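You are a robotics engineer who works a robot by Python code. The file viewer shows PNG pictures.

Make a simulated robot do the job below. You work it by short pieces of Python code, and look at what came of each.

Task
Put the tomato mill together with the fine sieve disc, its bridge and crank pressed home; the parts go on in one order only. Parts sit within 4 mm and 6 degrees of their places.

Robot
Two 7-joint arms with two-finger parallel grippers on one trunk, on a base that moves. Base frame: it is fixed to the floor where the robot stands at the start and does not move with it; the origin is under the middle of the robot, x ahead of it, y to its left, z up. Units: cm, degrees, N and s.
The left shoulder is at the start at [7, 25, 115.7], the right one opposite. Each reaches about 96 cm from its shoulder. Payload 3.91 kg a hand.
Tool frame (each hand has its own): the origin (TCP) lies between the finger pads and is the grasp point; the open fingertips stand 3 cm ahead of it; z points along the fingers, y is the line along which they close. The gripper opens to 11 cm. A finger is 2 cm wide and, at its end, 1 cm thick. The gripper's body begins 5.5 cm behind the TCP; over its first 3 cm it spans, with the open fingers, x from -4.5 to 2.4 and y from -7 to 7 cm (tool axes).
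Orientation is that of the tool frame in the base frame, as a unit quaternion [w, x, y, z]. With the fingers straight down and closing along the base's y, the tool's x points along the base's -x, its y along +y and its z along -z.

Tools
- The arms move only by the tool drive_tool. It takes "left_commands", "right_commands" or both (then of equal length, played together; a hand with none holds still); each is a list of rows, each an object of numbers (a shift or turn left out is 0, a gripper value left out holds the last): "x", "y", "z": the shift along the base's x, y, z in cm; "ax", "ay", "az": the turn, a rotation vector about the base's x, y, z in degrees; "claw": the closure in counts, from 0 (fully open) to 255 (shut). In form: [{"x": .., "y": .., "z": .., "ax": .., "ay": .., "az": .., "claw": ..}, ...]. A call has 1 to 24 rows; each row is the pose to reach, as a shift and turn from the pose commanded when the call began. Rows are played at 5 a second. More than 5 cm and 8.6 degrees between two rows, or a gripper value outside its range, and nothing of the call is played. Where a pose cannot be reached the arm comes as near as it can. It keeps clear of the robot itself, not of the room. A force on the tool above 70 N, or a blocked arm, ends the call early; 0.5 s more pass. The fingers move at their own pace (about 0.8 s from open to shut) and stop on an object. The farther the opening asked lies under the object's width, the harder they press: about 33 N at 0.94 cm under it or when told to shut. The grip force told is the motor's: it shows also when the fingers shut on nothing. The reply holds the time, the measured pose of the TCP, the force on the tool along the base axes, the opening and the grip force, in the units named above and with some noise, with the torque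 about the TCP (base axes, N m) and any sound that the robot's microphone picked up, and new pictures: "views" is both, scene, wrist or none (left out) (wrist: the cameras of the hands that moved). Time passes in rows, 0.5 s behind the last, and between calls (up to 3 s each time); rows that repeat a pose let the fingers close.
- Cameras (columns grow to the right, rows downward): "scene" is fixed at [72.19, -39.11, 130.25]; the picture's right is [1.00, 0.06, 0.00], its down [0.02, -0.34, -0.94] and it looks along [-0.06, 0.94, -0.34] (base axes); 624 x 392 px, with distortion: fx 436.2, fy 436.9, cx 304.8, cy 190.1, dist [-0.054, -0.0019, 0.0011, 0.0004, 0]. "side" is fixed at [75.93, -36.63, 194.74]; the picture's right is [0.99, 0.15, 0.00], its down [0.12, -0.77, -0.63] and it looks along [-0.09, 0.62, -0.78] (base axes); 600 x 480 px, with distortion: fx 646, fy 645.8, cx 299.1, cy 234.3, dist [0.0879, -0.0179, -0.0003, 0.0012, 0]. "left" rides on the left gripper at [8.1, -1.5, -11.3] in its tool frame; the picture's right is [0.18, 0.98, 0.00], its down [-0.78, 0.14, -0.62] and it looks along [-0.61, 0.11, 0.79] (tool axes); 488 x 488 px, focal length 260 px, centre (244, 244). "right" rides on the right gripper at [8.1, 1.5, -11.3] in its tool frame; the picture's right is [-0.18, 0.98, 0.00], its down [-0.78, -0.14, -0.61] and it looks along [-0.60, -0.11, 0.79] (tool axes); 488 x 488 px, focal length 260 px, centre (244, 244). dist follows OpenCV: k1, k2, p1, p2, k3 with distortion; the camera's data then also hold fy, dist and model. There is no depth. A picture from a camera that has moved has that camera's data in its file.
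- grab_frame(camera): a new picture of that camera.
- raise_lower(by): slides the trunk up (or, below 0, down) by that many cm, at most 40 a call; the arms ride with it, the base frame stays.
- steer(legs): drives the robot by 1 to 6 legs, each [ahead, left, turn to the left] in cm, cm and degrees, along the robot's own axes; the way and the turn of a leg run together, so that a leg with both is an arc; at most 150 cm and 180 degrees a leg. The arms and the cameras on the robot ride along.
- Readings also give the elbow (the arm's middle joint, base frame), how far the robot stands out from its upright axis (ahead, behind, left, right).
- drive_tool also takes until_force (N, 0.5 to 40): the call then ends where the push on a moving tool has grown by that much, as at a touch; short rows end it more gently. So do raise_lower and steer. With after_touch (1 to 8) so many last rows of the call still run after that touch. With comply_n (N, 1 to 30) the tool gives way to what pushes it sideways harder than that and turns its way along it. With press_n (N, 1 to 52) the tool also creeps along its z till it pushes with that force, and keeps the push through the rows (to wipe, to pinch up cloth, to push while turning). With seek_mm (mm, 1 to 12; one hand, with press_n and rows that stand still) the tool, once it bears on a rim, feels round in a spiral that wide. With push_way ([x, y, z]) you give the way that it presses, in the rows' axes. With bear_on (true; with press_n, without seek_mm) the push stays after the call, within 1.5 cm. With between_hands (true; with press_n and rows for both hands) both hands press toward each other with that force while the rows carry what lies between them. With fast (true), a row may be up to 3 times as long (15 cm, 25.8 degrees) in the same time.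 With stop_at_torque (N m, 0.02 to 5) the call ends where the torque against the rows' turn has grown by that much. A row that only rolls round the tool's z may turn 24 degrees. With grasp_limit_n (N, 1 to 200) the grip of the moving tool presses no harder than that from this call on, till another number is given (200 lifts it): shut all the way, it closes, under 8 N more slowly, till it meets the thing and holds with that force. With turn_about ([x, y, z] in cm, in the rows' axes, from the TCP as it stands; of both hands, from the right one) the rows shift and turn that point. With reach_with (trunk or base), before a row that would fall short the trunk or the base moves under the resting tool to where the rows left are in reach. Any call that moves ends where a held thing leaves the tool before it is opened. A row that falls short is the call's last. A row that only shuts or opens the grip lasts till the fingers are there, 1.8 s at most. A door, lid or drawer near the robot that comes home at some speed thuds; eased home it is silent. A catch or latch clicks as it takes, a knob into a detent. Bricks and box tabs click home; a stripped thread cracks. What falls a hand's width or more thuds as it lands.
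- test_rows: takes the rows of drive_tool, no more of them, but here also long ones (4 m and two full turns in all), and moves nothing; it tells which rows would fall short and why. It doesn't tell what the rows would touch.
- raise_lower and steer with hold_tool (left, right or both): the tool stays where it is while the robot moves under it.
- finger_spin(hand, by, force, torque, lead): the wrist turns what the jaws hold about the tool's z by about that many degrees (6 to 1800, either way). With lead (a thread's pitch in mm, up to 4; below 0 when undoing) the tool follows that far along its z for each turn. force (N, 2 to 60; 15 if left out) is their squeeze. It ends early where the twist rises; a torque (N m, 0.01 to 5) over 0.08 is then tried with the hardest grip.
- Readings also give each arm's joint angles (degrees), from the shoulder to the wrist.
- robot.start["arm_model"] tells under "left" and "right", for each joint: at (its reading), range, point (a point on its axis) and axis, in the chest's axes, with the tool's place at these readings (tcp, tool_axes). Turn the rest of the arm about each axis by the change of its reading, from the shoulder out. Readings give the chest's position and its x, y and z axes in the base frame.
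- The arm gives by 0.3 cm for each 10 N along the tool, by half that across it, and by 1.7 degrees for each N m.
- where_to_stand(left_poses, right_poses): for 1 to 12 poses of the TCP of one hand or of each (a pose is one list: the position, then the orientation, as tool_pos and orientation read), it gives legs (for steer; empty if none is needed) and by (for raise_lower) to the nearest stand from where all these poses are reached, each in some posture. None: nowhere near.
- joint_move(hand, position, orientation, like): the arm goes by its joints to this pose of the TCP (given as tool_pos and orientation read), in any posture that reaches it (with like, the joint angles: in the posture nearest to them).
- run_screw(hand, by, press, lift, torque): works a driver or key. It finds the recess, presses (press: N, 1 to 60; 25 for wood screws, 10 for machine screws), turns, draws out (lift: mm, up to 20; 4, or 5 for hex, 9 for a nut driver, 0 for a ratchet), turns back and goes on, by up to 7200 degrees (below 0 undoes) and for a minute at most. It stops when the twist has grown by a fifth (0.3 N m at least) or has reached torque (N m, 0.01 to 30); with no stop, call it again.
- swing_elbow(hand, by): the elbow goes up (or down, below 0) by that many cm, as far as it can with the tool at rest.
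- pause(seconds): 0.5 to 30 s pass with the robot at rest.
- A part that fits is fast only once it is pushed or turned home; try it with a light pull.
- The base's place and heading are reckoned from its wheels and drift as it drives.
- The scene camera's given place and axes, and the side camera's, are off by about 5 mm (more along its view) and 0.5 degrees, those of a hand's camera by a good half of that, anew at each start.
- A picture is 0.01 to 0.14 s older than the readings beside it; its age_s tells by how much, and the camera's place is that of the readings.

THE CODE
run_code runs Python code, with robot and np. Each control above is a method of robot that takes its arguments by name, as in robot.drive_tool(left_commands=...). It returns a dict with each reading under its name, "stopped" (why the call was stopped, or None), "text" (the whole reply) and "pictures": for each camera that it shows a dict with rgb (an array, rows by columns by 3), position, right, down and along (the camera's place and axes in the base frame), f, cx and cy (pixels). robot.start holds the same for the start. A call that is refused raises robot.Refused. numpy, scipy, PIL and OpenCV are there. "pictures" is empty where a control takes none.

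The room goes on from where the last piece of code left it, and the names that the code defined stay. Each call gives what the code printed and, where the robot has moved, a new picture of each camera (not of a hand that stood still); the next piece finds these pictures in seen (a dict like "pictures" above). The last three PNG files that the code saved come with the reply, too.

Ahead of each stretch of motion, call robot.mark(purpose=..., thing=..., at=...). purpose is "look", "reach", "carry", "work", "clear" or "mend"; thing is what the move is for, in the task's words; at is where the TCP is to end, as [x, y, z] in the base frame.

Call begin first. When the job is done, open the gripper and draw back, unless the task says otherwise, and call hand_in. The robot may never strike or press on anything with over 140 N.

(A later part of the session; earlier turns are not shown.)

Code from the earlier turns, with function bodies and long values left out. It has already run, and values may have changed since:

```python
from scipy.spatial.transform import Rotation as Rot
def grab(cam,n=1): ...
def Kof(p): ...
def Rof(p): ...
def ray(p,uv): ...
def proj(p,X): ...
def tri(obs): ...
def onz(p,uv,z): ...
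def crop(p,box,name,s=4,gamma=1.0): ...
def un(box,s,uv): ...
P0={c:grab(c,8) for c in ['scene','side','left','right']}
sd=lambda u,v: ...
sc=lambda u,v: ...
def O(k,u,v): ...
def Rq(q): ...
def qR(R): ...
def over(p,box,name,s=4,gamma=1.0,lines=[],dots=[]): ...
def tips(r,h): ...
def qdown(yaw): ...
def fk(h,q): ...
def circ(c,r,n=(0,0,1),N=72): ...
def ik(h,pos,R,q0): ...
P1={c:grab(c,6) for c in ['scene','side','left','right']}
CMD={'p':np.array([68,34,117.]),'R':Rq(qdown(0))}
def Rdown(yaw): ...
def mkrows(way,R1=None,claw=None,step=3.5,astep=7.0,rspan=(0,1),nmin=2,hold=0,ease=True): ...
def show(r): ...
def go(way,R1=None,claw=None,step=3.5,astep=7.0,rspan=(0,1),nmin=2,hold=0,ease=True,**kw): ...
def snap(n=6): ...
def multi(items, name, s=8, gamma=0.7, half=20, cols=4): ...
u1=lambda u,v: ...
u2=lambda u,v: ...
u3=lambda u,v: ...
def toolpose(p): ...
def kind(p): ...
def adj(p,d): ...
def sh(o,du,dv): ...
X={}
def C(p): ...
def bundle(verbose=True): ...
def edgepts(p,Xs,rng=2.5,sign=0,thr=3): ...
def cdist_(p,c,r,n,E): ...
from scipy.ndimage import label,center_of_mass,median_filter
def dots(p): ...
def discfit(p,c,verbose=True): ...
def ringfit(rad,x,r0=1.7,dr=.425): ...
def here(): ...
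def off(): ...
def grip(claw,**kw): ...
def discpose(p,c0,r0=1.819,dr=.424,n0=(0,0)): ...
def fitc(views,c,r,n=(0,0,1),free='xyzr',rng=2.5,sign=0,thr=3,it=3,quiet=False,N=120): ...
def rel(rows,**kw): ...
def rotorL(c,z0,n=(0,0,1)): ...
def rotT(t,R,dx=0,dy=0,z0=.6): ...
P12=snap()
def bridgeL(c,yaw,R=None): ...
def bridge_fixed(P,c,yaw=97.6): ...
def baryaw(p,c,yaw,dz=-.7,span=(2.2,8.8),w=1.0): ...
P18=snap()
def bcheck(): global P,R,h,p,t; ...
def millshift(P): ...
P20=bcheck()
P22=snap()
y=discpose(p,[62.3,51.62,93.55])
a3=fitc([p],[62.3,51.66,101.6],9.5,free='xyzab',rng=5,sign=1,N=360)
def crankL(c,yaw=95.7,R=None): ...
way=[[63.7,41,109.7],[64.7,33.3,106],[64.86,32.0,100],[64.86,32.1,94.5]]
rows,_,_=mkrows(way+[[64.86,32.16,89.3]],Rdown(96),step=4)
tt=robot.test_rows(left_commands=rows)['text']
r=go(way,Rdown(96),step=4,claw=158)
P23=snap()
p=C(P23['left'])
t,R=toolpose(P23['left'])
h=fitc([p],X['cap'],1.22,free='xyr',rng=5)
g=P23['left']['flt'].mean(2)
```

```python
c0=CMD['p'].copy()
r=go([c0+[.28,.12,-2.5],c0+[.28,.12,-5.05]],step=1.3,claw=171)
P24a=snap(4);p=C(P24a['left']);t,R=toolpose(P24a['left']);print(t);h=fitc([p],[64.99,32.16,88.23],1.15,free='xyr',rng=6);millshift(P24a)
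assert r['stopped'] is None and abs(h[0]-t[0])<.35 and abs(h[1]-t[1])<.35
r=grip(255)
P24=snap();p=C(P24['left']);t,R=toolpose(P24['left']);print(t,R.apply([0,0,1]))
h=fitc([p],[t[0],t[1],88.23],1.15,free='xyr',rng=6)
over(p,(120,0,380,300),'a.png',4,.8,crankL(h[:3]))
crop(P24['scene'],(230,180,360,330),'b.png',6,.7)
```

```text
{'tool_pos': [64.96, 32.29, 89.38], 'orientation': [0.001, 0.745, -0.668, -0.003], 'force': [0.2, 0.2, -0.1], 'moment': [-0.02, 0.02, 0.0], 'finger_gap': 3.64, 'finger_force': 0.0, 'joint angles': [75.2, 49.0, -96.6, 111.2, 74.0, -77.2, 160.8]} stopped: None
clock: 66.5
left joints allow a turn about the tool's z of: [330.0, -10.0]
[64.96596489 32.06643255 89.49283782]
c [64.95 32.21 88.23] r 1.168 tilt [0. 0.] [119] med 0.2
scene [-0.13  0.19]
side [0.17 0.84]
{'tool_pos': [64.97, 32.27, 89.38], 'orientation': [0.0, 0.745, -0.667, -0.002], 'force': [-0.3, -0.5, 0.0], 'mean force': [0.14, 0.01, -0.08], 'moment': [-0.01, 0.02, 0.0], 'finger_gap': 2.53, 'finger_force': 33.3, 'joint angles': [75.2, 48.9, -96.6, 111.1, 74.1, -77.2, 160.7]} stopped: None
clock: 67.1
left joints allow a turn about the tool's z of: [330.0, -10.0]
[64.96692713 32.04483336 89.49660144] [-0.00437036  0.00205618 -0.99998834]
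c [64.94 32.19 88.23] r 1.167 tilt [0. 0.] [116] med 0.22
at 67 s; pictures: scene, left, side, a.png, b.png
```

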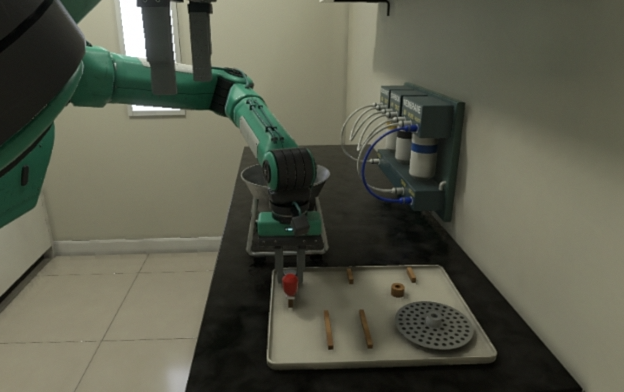

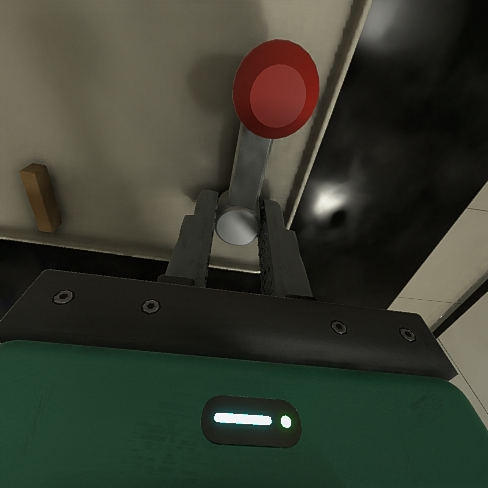

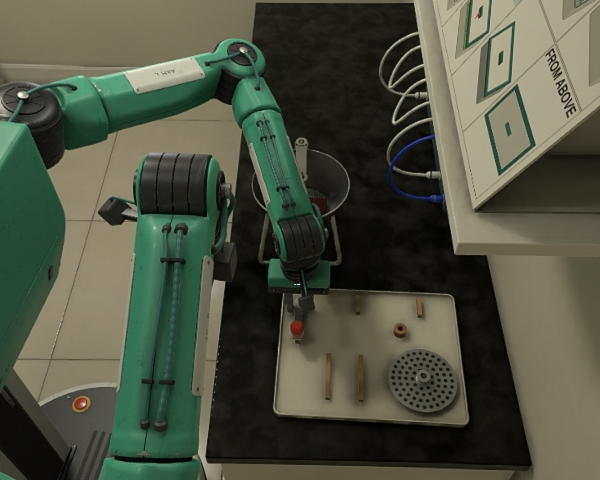

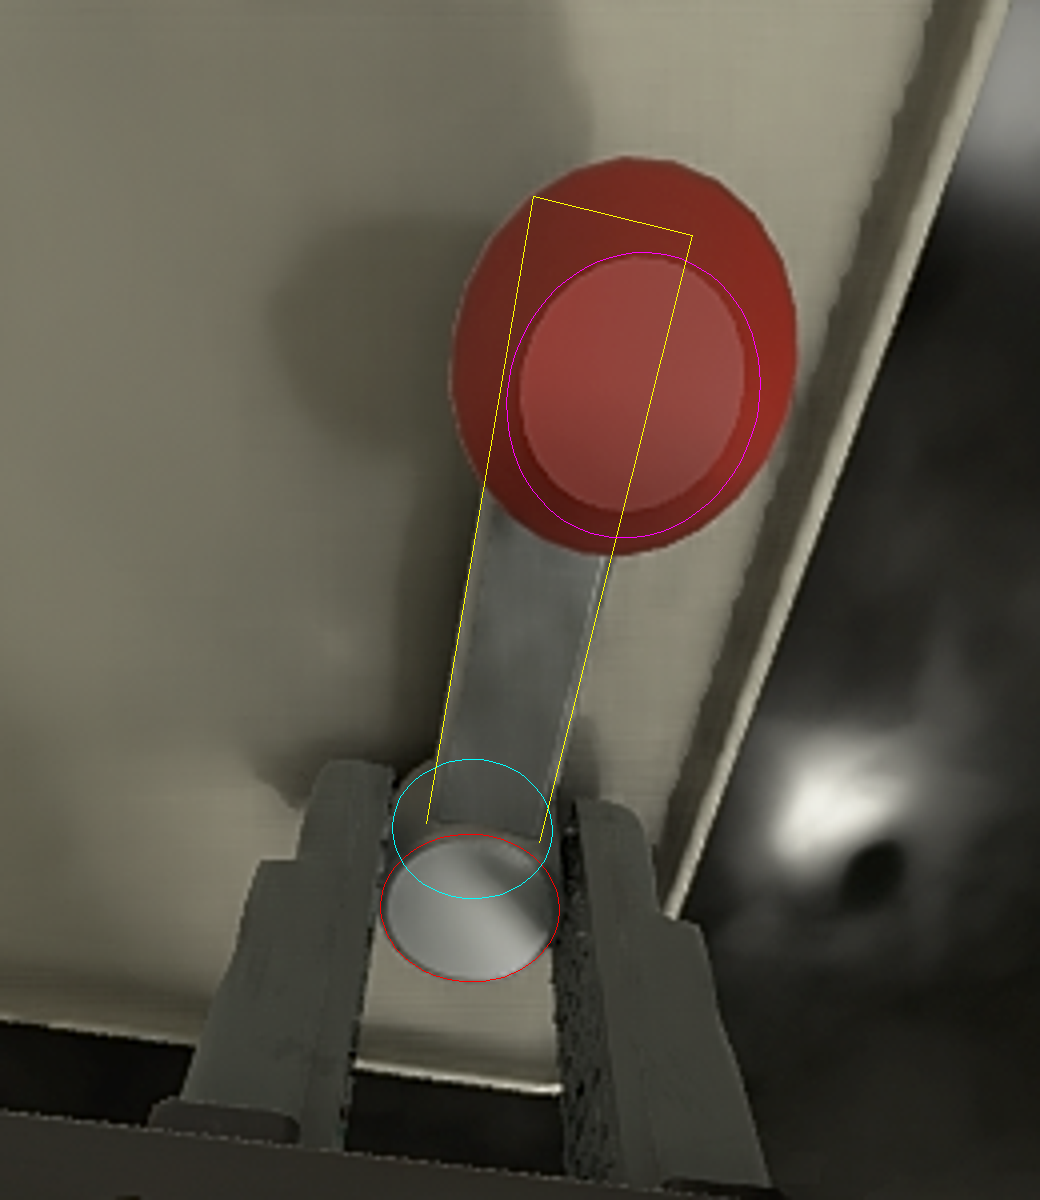

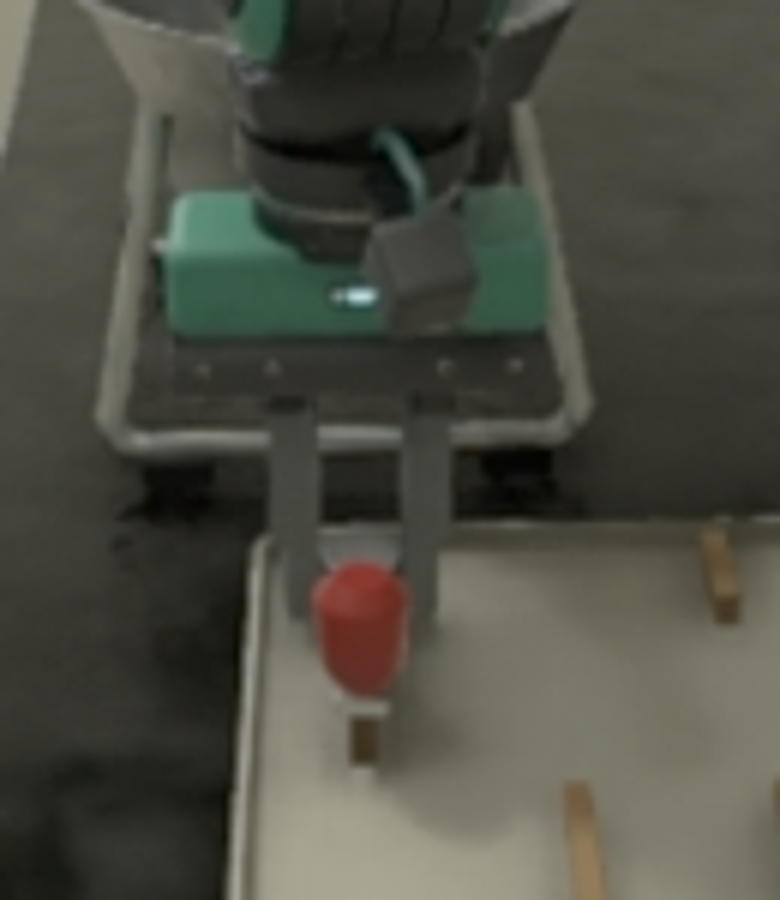

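```python
capT=R.inv().apply(h[:3]-t);print(capT)
c0=CMD['p'].copy()
way=[[c0[0],c0[1]-.1,100],[64.8,33.3,107.5],[63.7,41,111],[62.5,49.8,110.8],[62.3,51.55,109.6]]
rows,_,_=mkrows(way,step=4);tt=robot.test_rows(left_commands=rows)['text'];print(len(rows),tt);assert 'fall short' not in tt
robot.mark(purpose='carry',thing='crank',at=[62.3,51.55,107.1])
r=go(way,step=4)
def ccheck():
    global p,t,R,h,y,a3
    P=snap();p=C(P['left']);t,R=toolpose(P['left']);print(t,R.apply([0,0,1]),R.apply([-1,0,0]));millshift(P)
    y=discpose(p,[62.35,51.65,93.55]);a3=fitc([p],[62.35,51.66,101.6],9.5,free='xyzab',rng=5,sign=1,N=360)
    h=fitc([p],t+R.apply(capT),1.165,free='xyr',rng=4)
    k=fitc([p],t+R.apply(capT+[7.1,-.03,-3.68]),.8,free='xyz',rng=5);print('cap,knob in tool',R.inv().apply([h[:3]-t,k[:3]-t]).round(2))
    L=crankL(h[:3])
    over(p,(100,0,400,320),'a.png',3.5,.7)
    over(C(P['scene']),(255,125,320,200),'b.png',12,.7)
    over(C(P['side']),(255,125,345,240),'c.png',8,.7)
    return P
k=fitc([p],t+R.apply(capT+[7.1,-.03,-3.68]),.8,free='xyz',rng=5) if False else None
P25=ccheck()
q=C(P24['left']);t4,R4=toolpose(P24['left']);k=fitc([q],t4+R4.apply(capT+[7.1,-.03,-3.68]),.8,free='xyz',rng=5);print(R4.inv().apply(k[:3]-t4))
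```

```text
[-0.14353356  0.00654363  1.2670049 ]
17 every row is in reach
{'tool_pos': [62.11, 51.64, 109.43], 'orientation': [0.0, 0.745, -0.667, -0.002], 'force': [-0.8, -0.2, -0.5], 'moment': [0.01, 0.02, 0.02], 'finger_gap': 2.53, 'finger_force': 32.5, 'joint angles': [91.4, 76.3, -85.1, 115.5, 92.9, -95.6, 135.6]} stopped: None
clock: 70.9
left joints allow a turn about the tool's z of: [300.0, -30.0]
[ 62.16298867  51.64542162 109.34361681] [-0.00312551  0.00205502 -0.999993  ] [-0.10869252  0.99407256  0.00238257]
scene [ 0.01 -0.03]
side [0.04 0.14]
disc [62.45 51.71 93.38] [-0.39  0.25] 0.007 170
c [ 62.37  51.67 101.39] r 9.5 tilt [-0.6  0. ] [296] med 0.1
c [ 62.13  51.83 108.08] r 1.219 tilt [0. 0.] [114] med 0.25
c [ 62.85  44.73 111.63] r 0.8 tilt [0. 0.] [121] med 0.1
cap,knob in tool [[-0.19  0.01  1.27]
 [ 6.95  0.07 -2.31]]
c [65.66 25.13 91.79] r 0.8 tilt [0. 0.] [121] med 0.1
[ 6.94321742  0.07252316 -2.31521127]
at 71 s; pictures: scene, left, side, a.png, b.png, c.png
```

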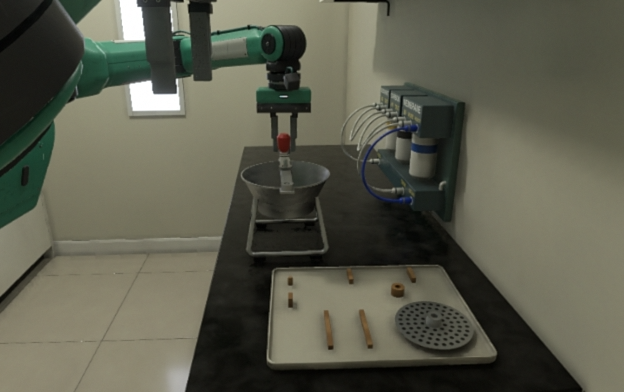

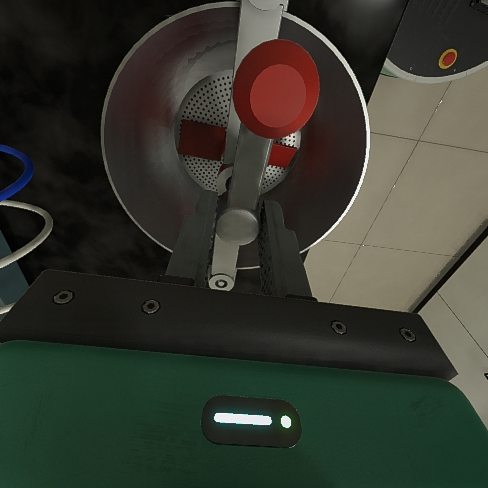

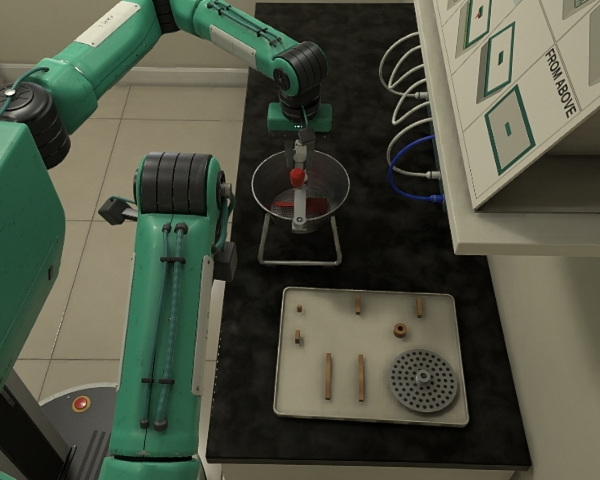

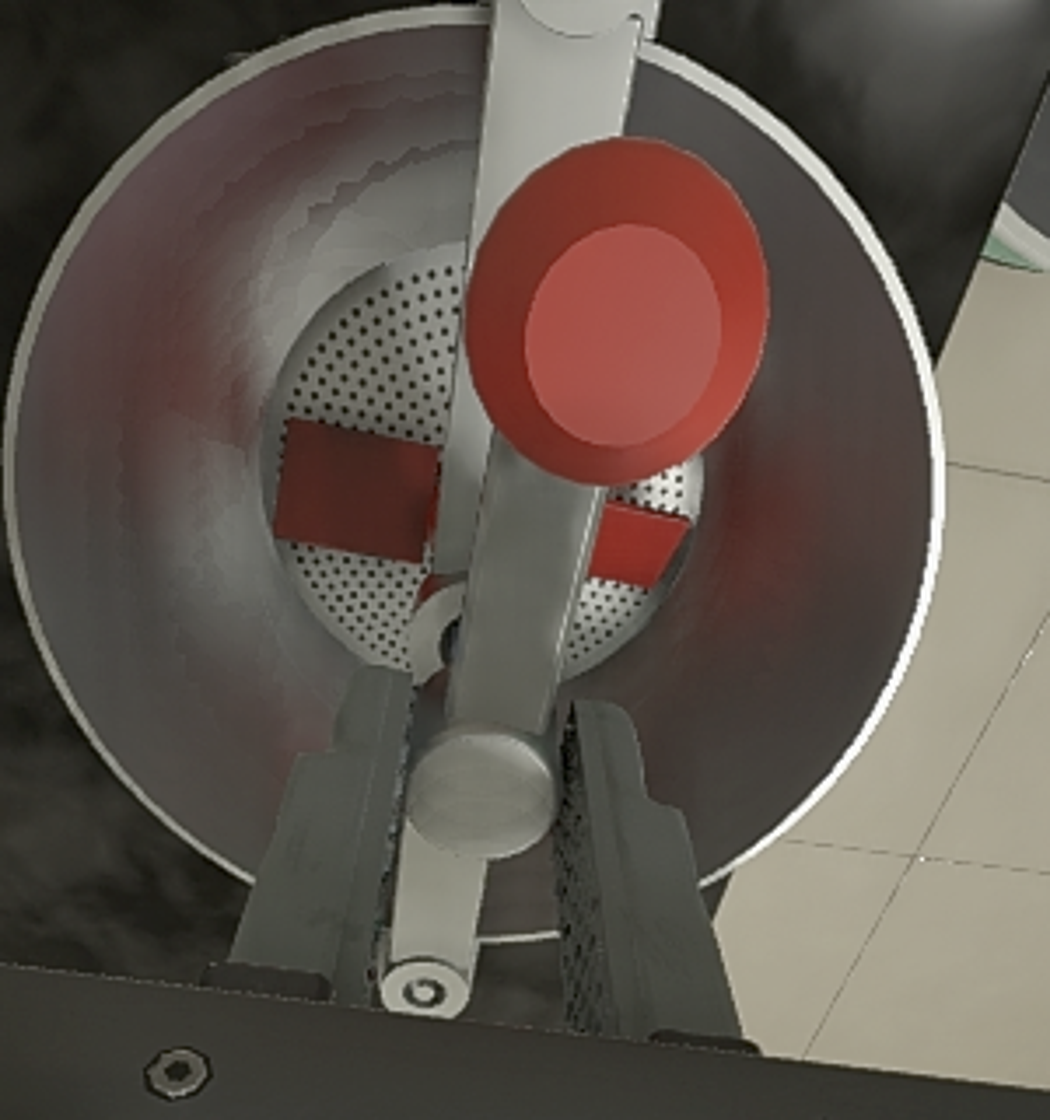

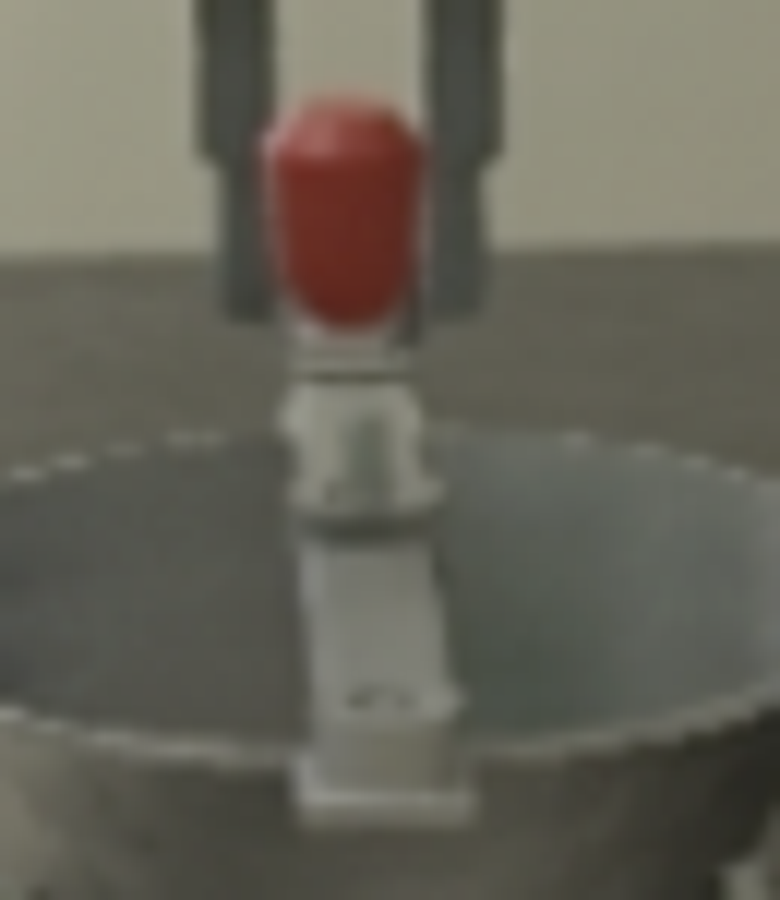

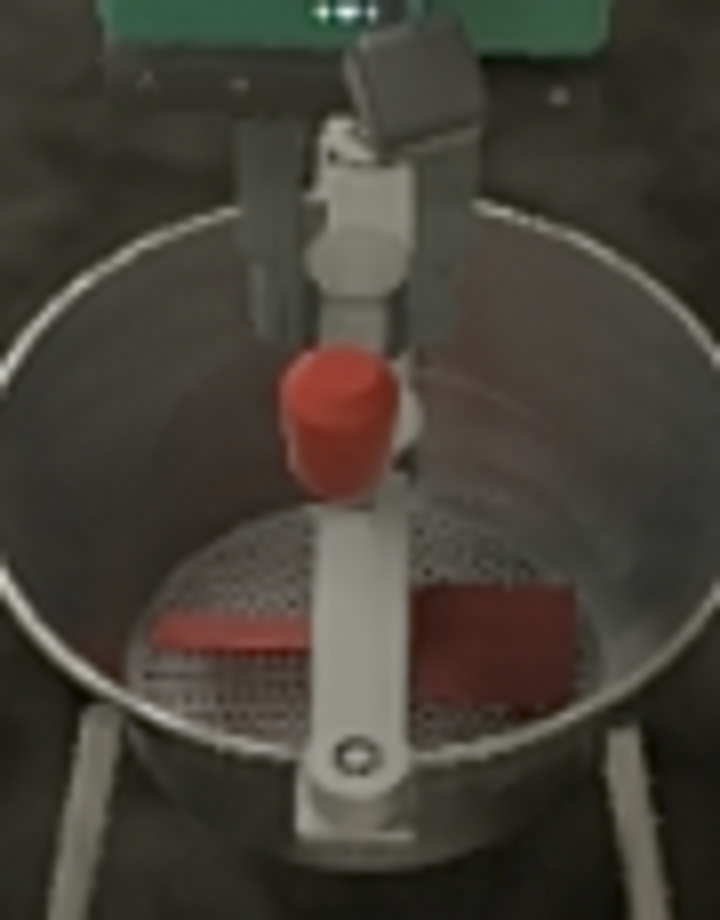

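```python
q=C(P22['left']);s22=fitc([q],[62.46,51.67,104.6],.35,free='xyr',rng=3,sign=-1);r22=fitc([q],[62.49,51.67,101.54],9.5,free='xyzab',rng=3,sign=1,N=360)
q=C(P20['left']);s20=fitc([q],[62.35,51.6,104.68],.35,free='xyr',rng=3,sign=-1)
q=C(P18['left']);s18=fitc([q],[62.40,51.68,104.65],.35,free='xyr',rng=3,sign=-1)
print('side cap',[onz(C(P25['side']),un((255,125),8,(358,261)),z) for z in(108.0,108.15,108.3)])
print('knob',tri([(C(P25['side']),un((255,125),8,(339,371))),(C(P25['scene']),un((255,125),12,(345,108)))]))
over(C(P22['side']),(280,160,320,195),'a.png',20,.7,[circ([62.26,51.6,104.55],.35),circ([62.26,51.6,103.25],1.4)])
over(C(P25['side']),(280,145,320,195),'b.png',20,.7,[circ([62.03,51.72,108.15],1.2),circ([62.75,44.72,111.72],.8)])
```

```text
c [ 62.49  51.72 104.6 ] r 0.36 tilt [0. 0.] [121] med 0.11
c [ 62.49  51.67 101.54] r 9.5 tilt [-0.5 -0.1] [297] med 0.1
c [ 62.36  51.66 104.68] r 0.343 tilt [0. 0.] [76] med 0.1
c [ 62.37  51.81 104.65] r 0.364 tilt [0. 0.] [121] med 0.09
side cap [array([ 62.03,  52.06, 108.  ]), array([ 62.06,  51.91, 108.15]), array([ 62.08,  51.76, 108.3 ])]
knob (array([ 62.77,  44.67, 111.79]), [0.04, 0.04])
at 71 s; pictures: a.png, b.png
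```

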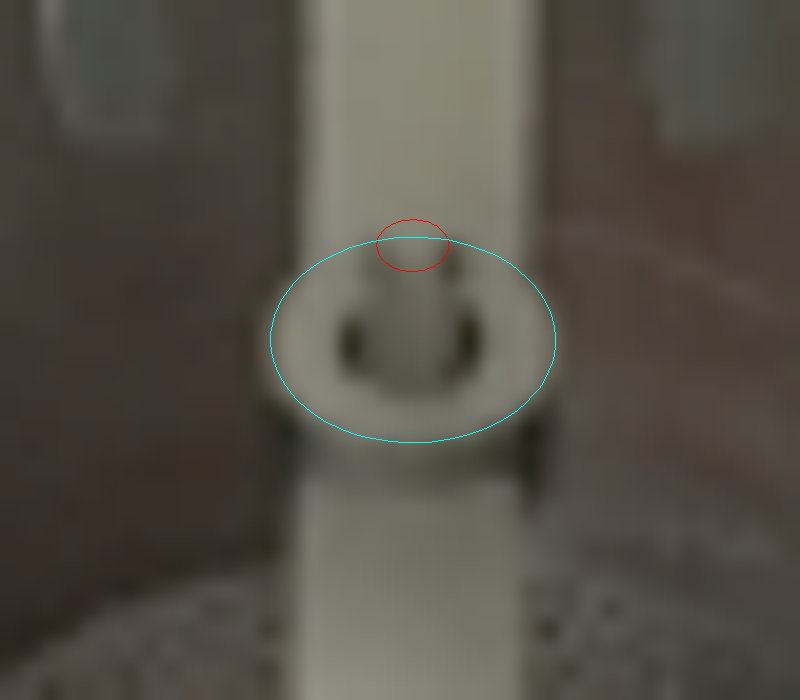

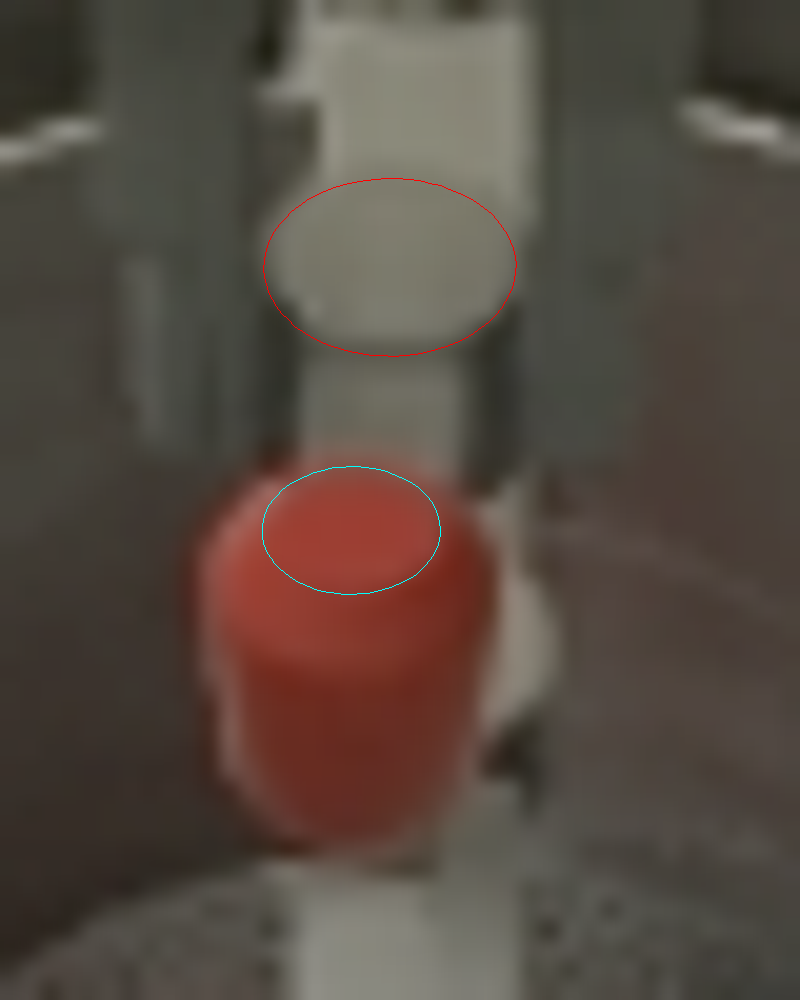

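```python
r=rel([dict(x=.2,y=-.08,z=-float(z)) for z in np.arange(.2,3.3,.22)],until_force=7)
P26=ccheck()
```

```text
{'tool_pos': [62.51, 51.63, 107.1], 'orientation': [0.0, 0.745, -0.667, -0.002], 'force': [-0.9, 0.9, -2.0], 'moment': [0.07, -0.01, -0.02], 'finger_gap': 2.53, 'finger_force': 33.3, 'joint angles': [88.7, 76.1, -86.0, 115.5, 90.7, -92.7, 135.5]} stopped: stopped in row 15 (left hand): the force on the tool changed by as much as was asked; the commanded pose now lies on the row's line, as far along as the tool got
clock: 74.3
left joints allow a turn about the tool's z of: [300.0, -30.0]
heard: snap
stopped in row 15 (left hand): the force on the tool changed by as much as was asked; the commanded pose now lies on the row's line, as far along as the tool got
[ 62.53826374  51.54781873 106.914189  ] [-0.00387472  0.00190764 -0.99999067] [-0.1069625   0.99426037  0.00231116]
scene [ 0.01 -0.03]
side [0.04 0.14]
disc [62.52 51.69 93.54] [-0.49  0.37] 0.0062 199
c [ 62.45  51.66 101.52] r 9.5 tilt [-0.5  0.1] [292] med 0.1
c [ 62.51  51.74 105.65] r 1.224 tilt [0. 0.] [110] med 0.29
c [ 63.22  44.62 109.2 ] r 0.8 tilt [0. 0.] [121] med 0.1
cap,knob in tool [[-0.19  0.01  1.27]
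 [ 6.95  0.07 -2.3 ]]
at 74 s; pictures: scene, left, side, a.png, b.png, c.png
```

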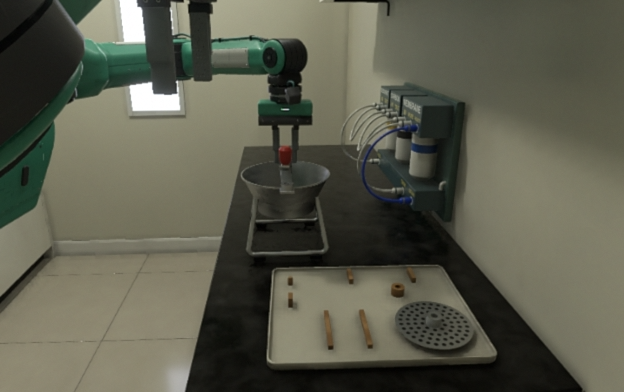

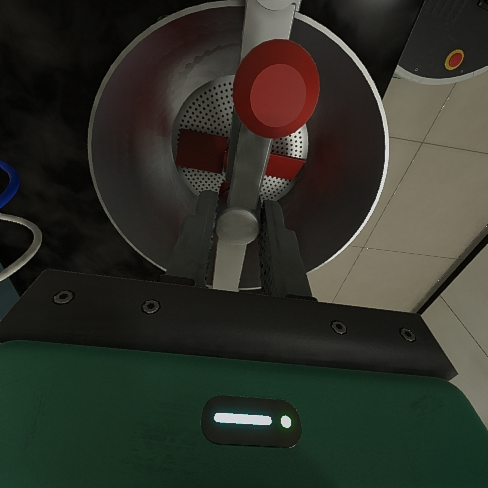

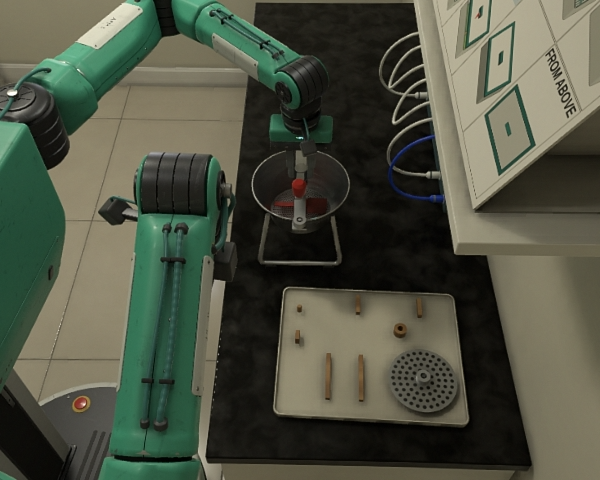

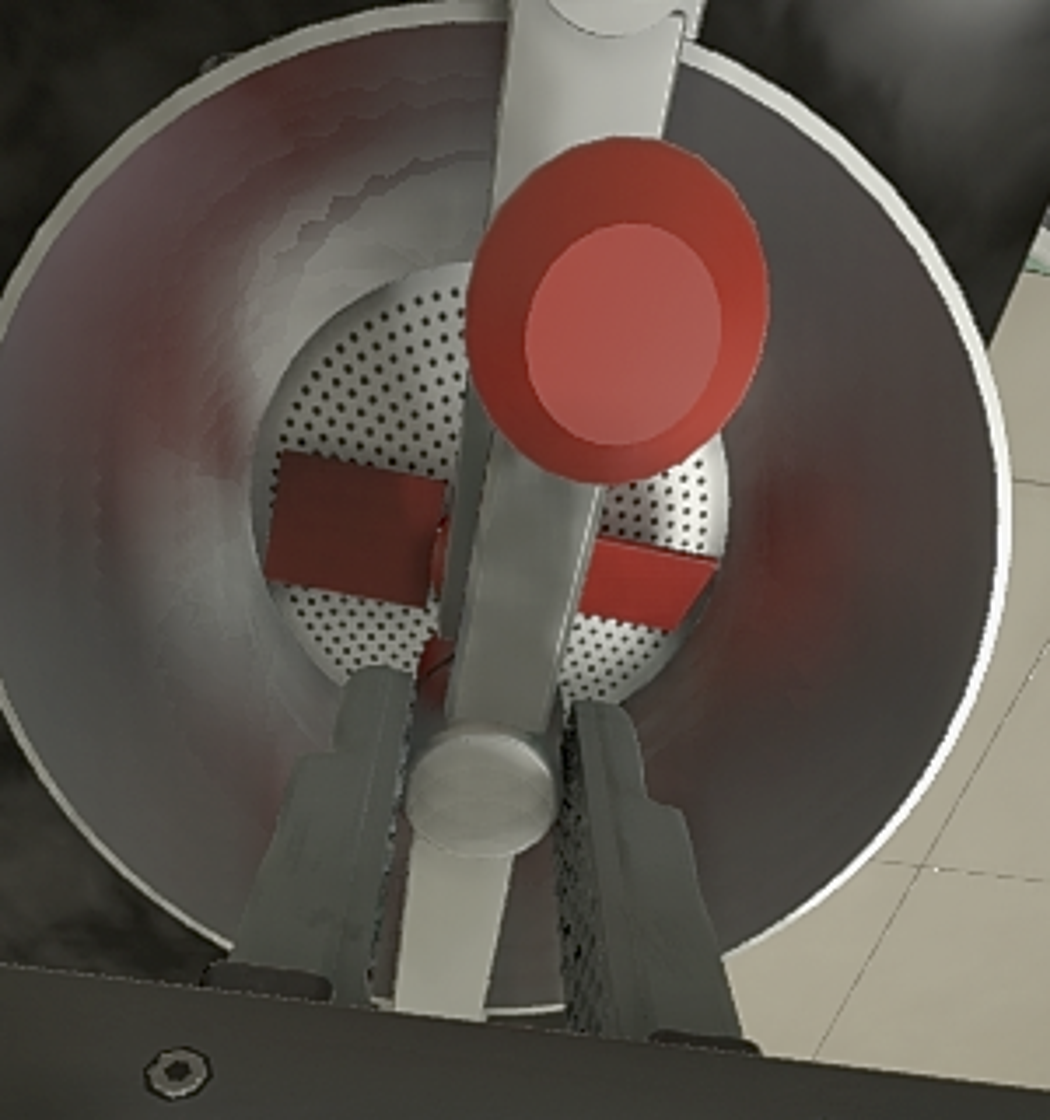

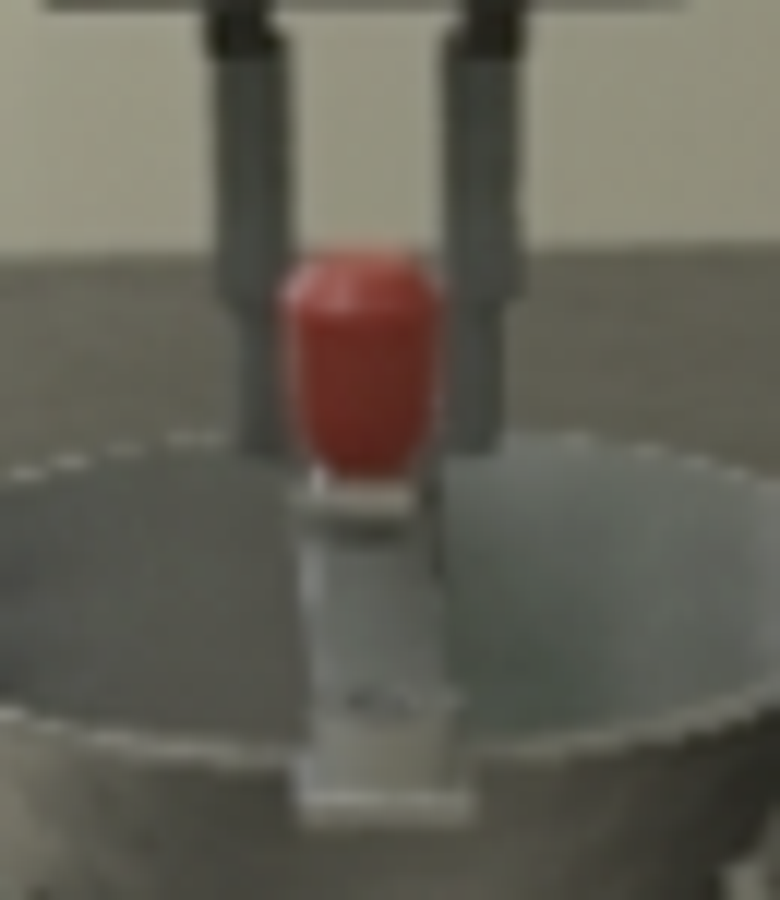

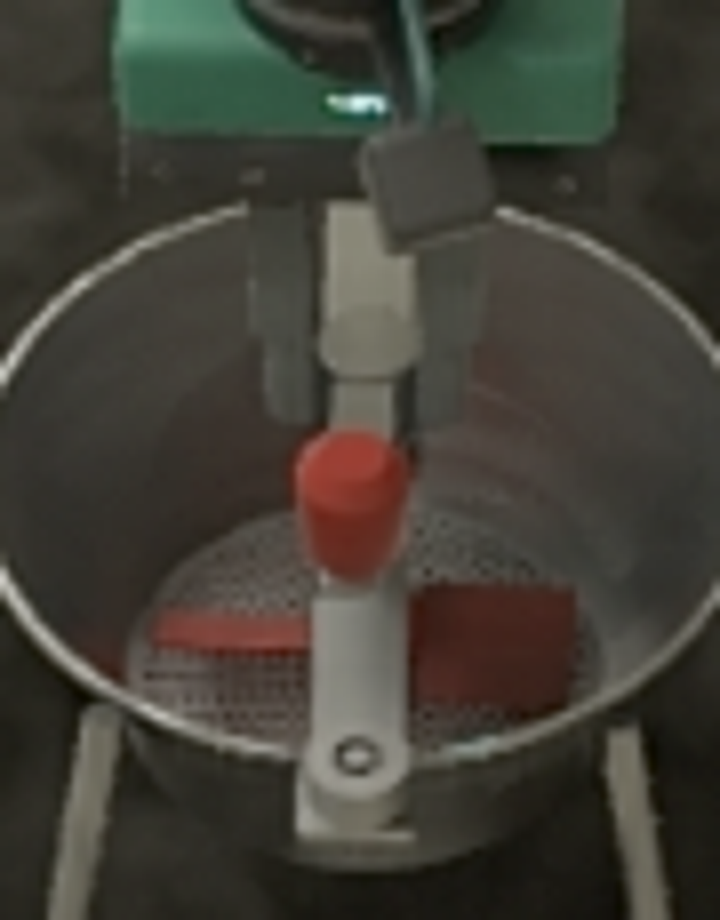

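```python
robot.mark(purpose='work',thing='crank',at=[62.5,51.6,106.9])
r=rel([dict(z=-.2),dict(z=-.4),dict(z=-.6),dict(z=-.7),dict(z=-.7),dict(z=-.7)],until_force=28)
def rep(P):
    q=C(P['left']);t,R=toolpose(P['left']);y=discpose(q,[62.45,51.65,93.55]);a=P['left']['flt'][115:185,165:228];red=(a[...,0]>1.6*a[...,1])&(a[...,0]>25)
    print('tcp over disc',round(t[2]-y[2],3),'blade',np.round(center_of_mass(red),2),red.sum());millshift(P)
P27=snap();rep(P26);rep(P27)
r=rel([dict(z=.4),dict(z=.7),dict(z=.92),dict(z=.92),dict(z=.92),dict(z=.92)])
P28=snap();rep(P28)
multi([(P['left'],(235,170)) for P in(P27,P28)],'a.png',s=4,half=80,cols=2)
```

```text
{'tool_pos': [62.47, 51.6, 107.09], 'orientation': [-0.002, 0.744, -0.668, -0.002], 'force': [-2.6, 1.8, 16.7], 'mean force': [-1.76, 1.4, 16.44], 'moment': [0.11, 0.07, 0.0], 'finger_gap': 2.53, 'finger_force': 33.2, 'joint angles': [88.4, 76.1, -85.9, 115.3, 90.4, -92.5, 135.4]} stopped: None
clock: 75.7
left joints allow a turn about the tool's z of: [300.0, -30.0]
disc [62.52 51.69 93.54] [-0.48  0.36] 0.0062 190
tcp over disc 13.379 blade [36.34 36.95] 1820
scene [ 0.01 -0.03]
side [0.04 0.14]
disc [62.42 51.82 93.61] [-0.38  0.4 ] 0.0067 194
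tcp over disc 13.373 blade [36.29 36.74] 1803
scene [-0.   -0.03]
side [0.06 0.14]
{'tool_pos': [62.35, 51.43, 107.15], 'orientation': [-0.001, 0.744, -0.668, -0.003], 'force': [0.0, 1.8, -3.4], 'mean force': [-1.01, 1.71, -3.21], 'moment': [0.12, 0.02, 0.03], 'finger_gap': 2.53, 'finger_force': 32.8, 'joint angles': [88.5, 76.0, -85.6, 115.6, 90.7, -93.1, 135.8]} stopped: None
clock: 77.0
left joints allow a turn about the tool's z of: [300.0, -30.0]
disc [62.45 51.77 93.56] [-0.27  0.21] 0.0062 196
tcp over disc 13.555 blade [36.31 36.51] 1807
scene [ 0.02 -0.  ]
side [0.06 0.14]
at 77 s; pictures: scene, side, a.png
```

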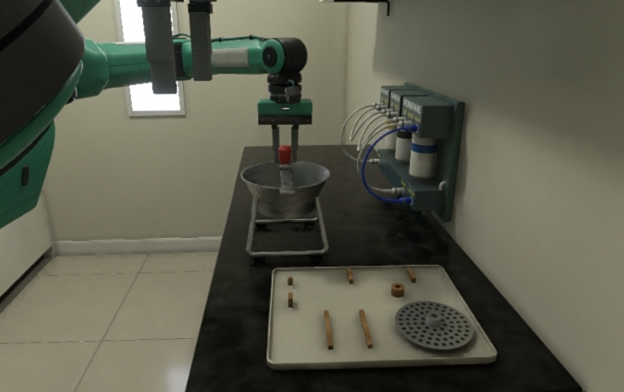

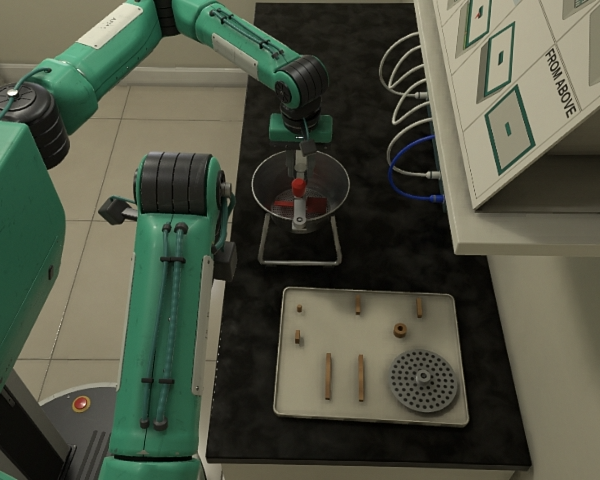

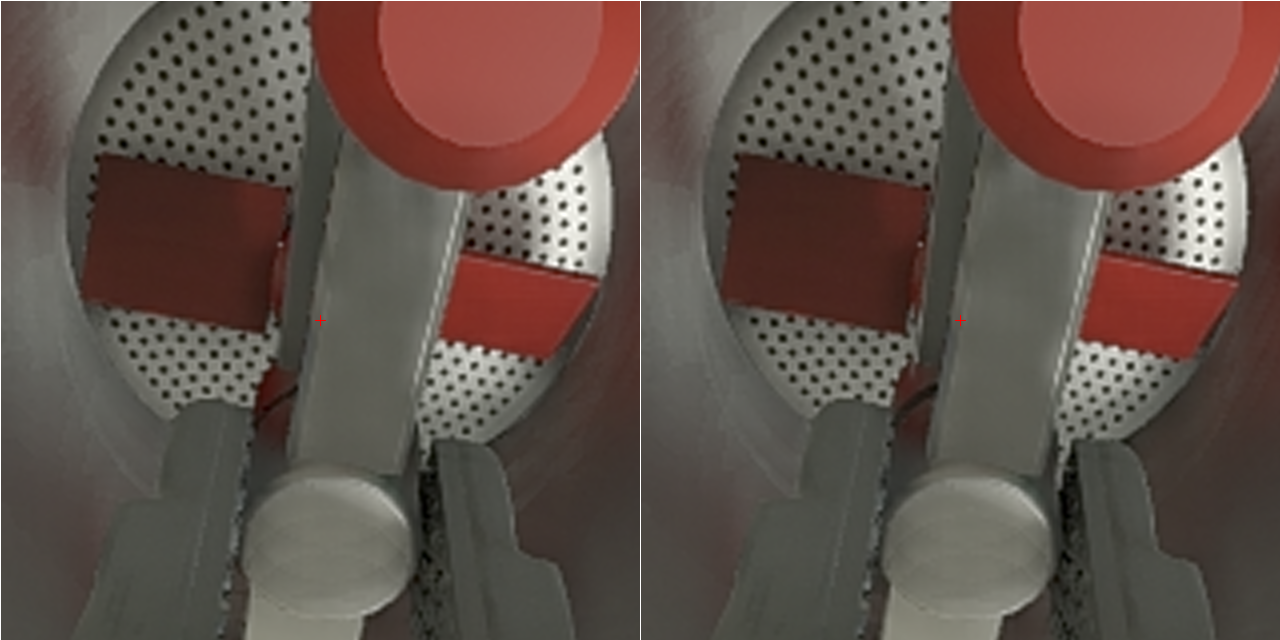

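```python
r=rel([dict(z=-.2),dict(z=-.36)])
robot.mark(purpose='clear',thing='crank',at=[50,52,118.5])
r=grip(130)
CMD['p']=np.array(r['left_tool_pos']);c0=CMD['p'].copy()
way=[[c0[0],c0[1],111.5],[59.5,51.7,116],[50,52,118.5]]
rows,_,_=mkrows(way,step=3.5,claw=0);tt=robot.test_rows(left_commands=rows)['text'];print(tt);assert 'fall short' not in tt
r=go(way,step=3.5,claw=0)
P29=snap();p=C(P29['left']);millshift(P29)
y=discpose(p,[62.4,51.65,93.55]);a3=fitc([p],[62.4,51.66,101.55],9.5,free='xyzab',rng=4,sign=1,N=360)
crop(P29['left'],(0,0,300,280),'a.png',4,.7)
crop(P29['scene'],(230,130,345,275),'b.png',7,.7)
crop(P29['side'],(240,125,360,275),'c.png',7,.7)
```

```text
{'tool_pos': [62.4, 51.53, 106.94], 'orientation': [-0.001, 0.744, -0.668, -0.002], 'force': [-0.2, 1.4, 1.5], 'moment': [0.14, 0.05, 0.01], 'finger_gap': 2.53, 'finger_force': 33.2, 'joint angles': [88.3, 76.1, -85.6, 115.5, 90.6, -92.8, 135.6]} stopped: None
clock: 77.5
left joints allow a turn about the tool's z of: [300.0, -30.0]
{'tool_pos': [62.47, 51.52, 106.89], 'orientation': [0.0, 0.744, -0.668, -0.002], 'force': [0.2, -0.3, 0.2], 'mean force': [-0.58, 0.65, 0.24], 'moment': [0.01, 0.02, 0.0], 'finger_gap': 5.42, 'finger_force': 0.0, 'joint angles': [88.2, 76.1, -85.7, 115.5, 90.6, -92.6, 135.5]} stopped: None
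clock: 78.3
left joints allow a turn about the tool's z of: [300.0, -30.0]
every row is in reach
{'tool_pos': [49.82, 52.09, 118.47], 'orientation': [0.0, 0.744, -0.668, 0.0], 'force': [0.2, 0.3, -0.6], 'moment': [0.0, 0.0, -0.01], 'finger_gap': 11.01, 'finger_force': 0.1, 'joint angles': [97.2, 89.2, -73.0, 130.7, 106.3, -108.0, 140.2]} stopped: None
clock: 80.4
left joints allow a turn about the tool's z of: [310.0, -30.0]
scene [-0.    0.05]
side [0.06 0.15]
disc [62.54 51.74 93.38] [-0.52 -0.03] 0.0067 291
c [ 62.42  51.69 101.5 ] r 9.5 tilt [-0.3 -0.1] [213] med 0.01
at 80 s; pictures: scene, left, side, a.png, b.png, c.png
```

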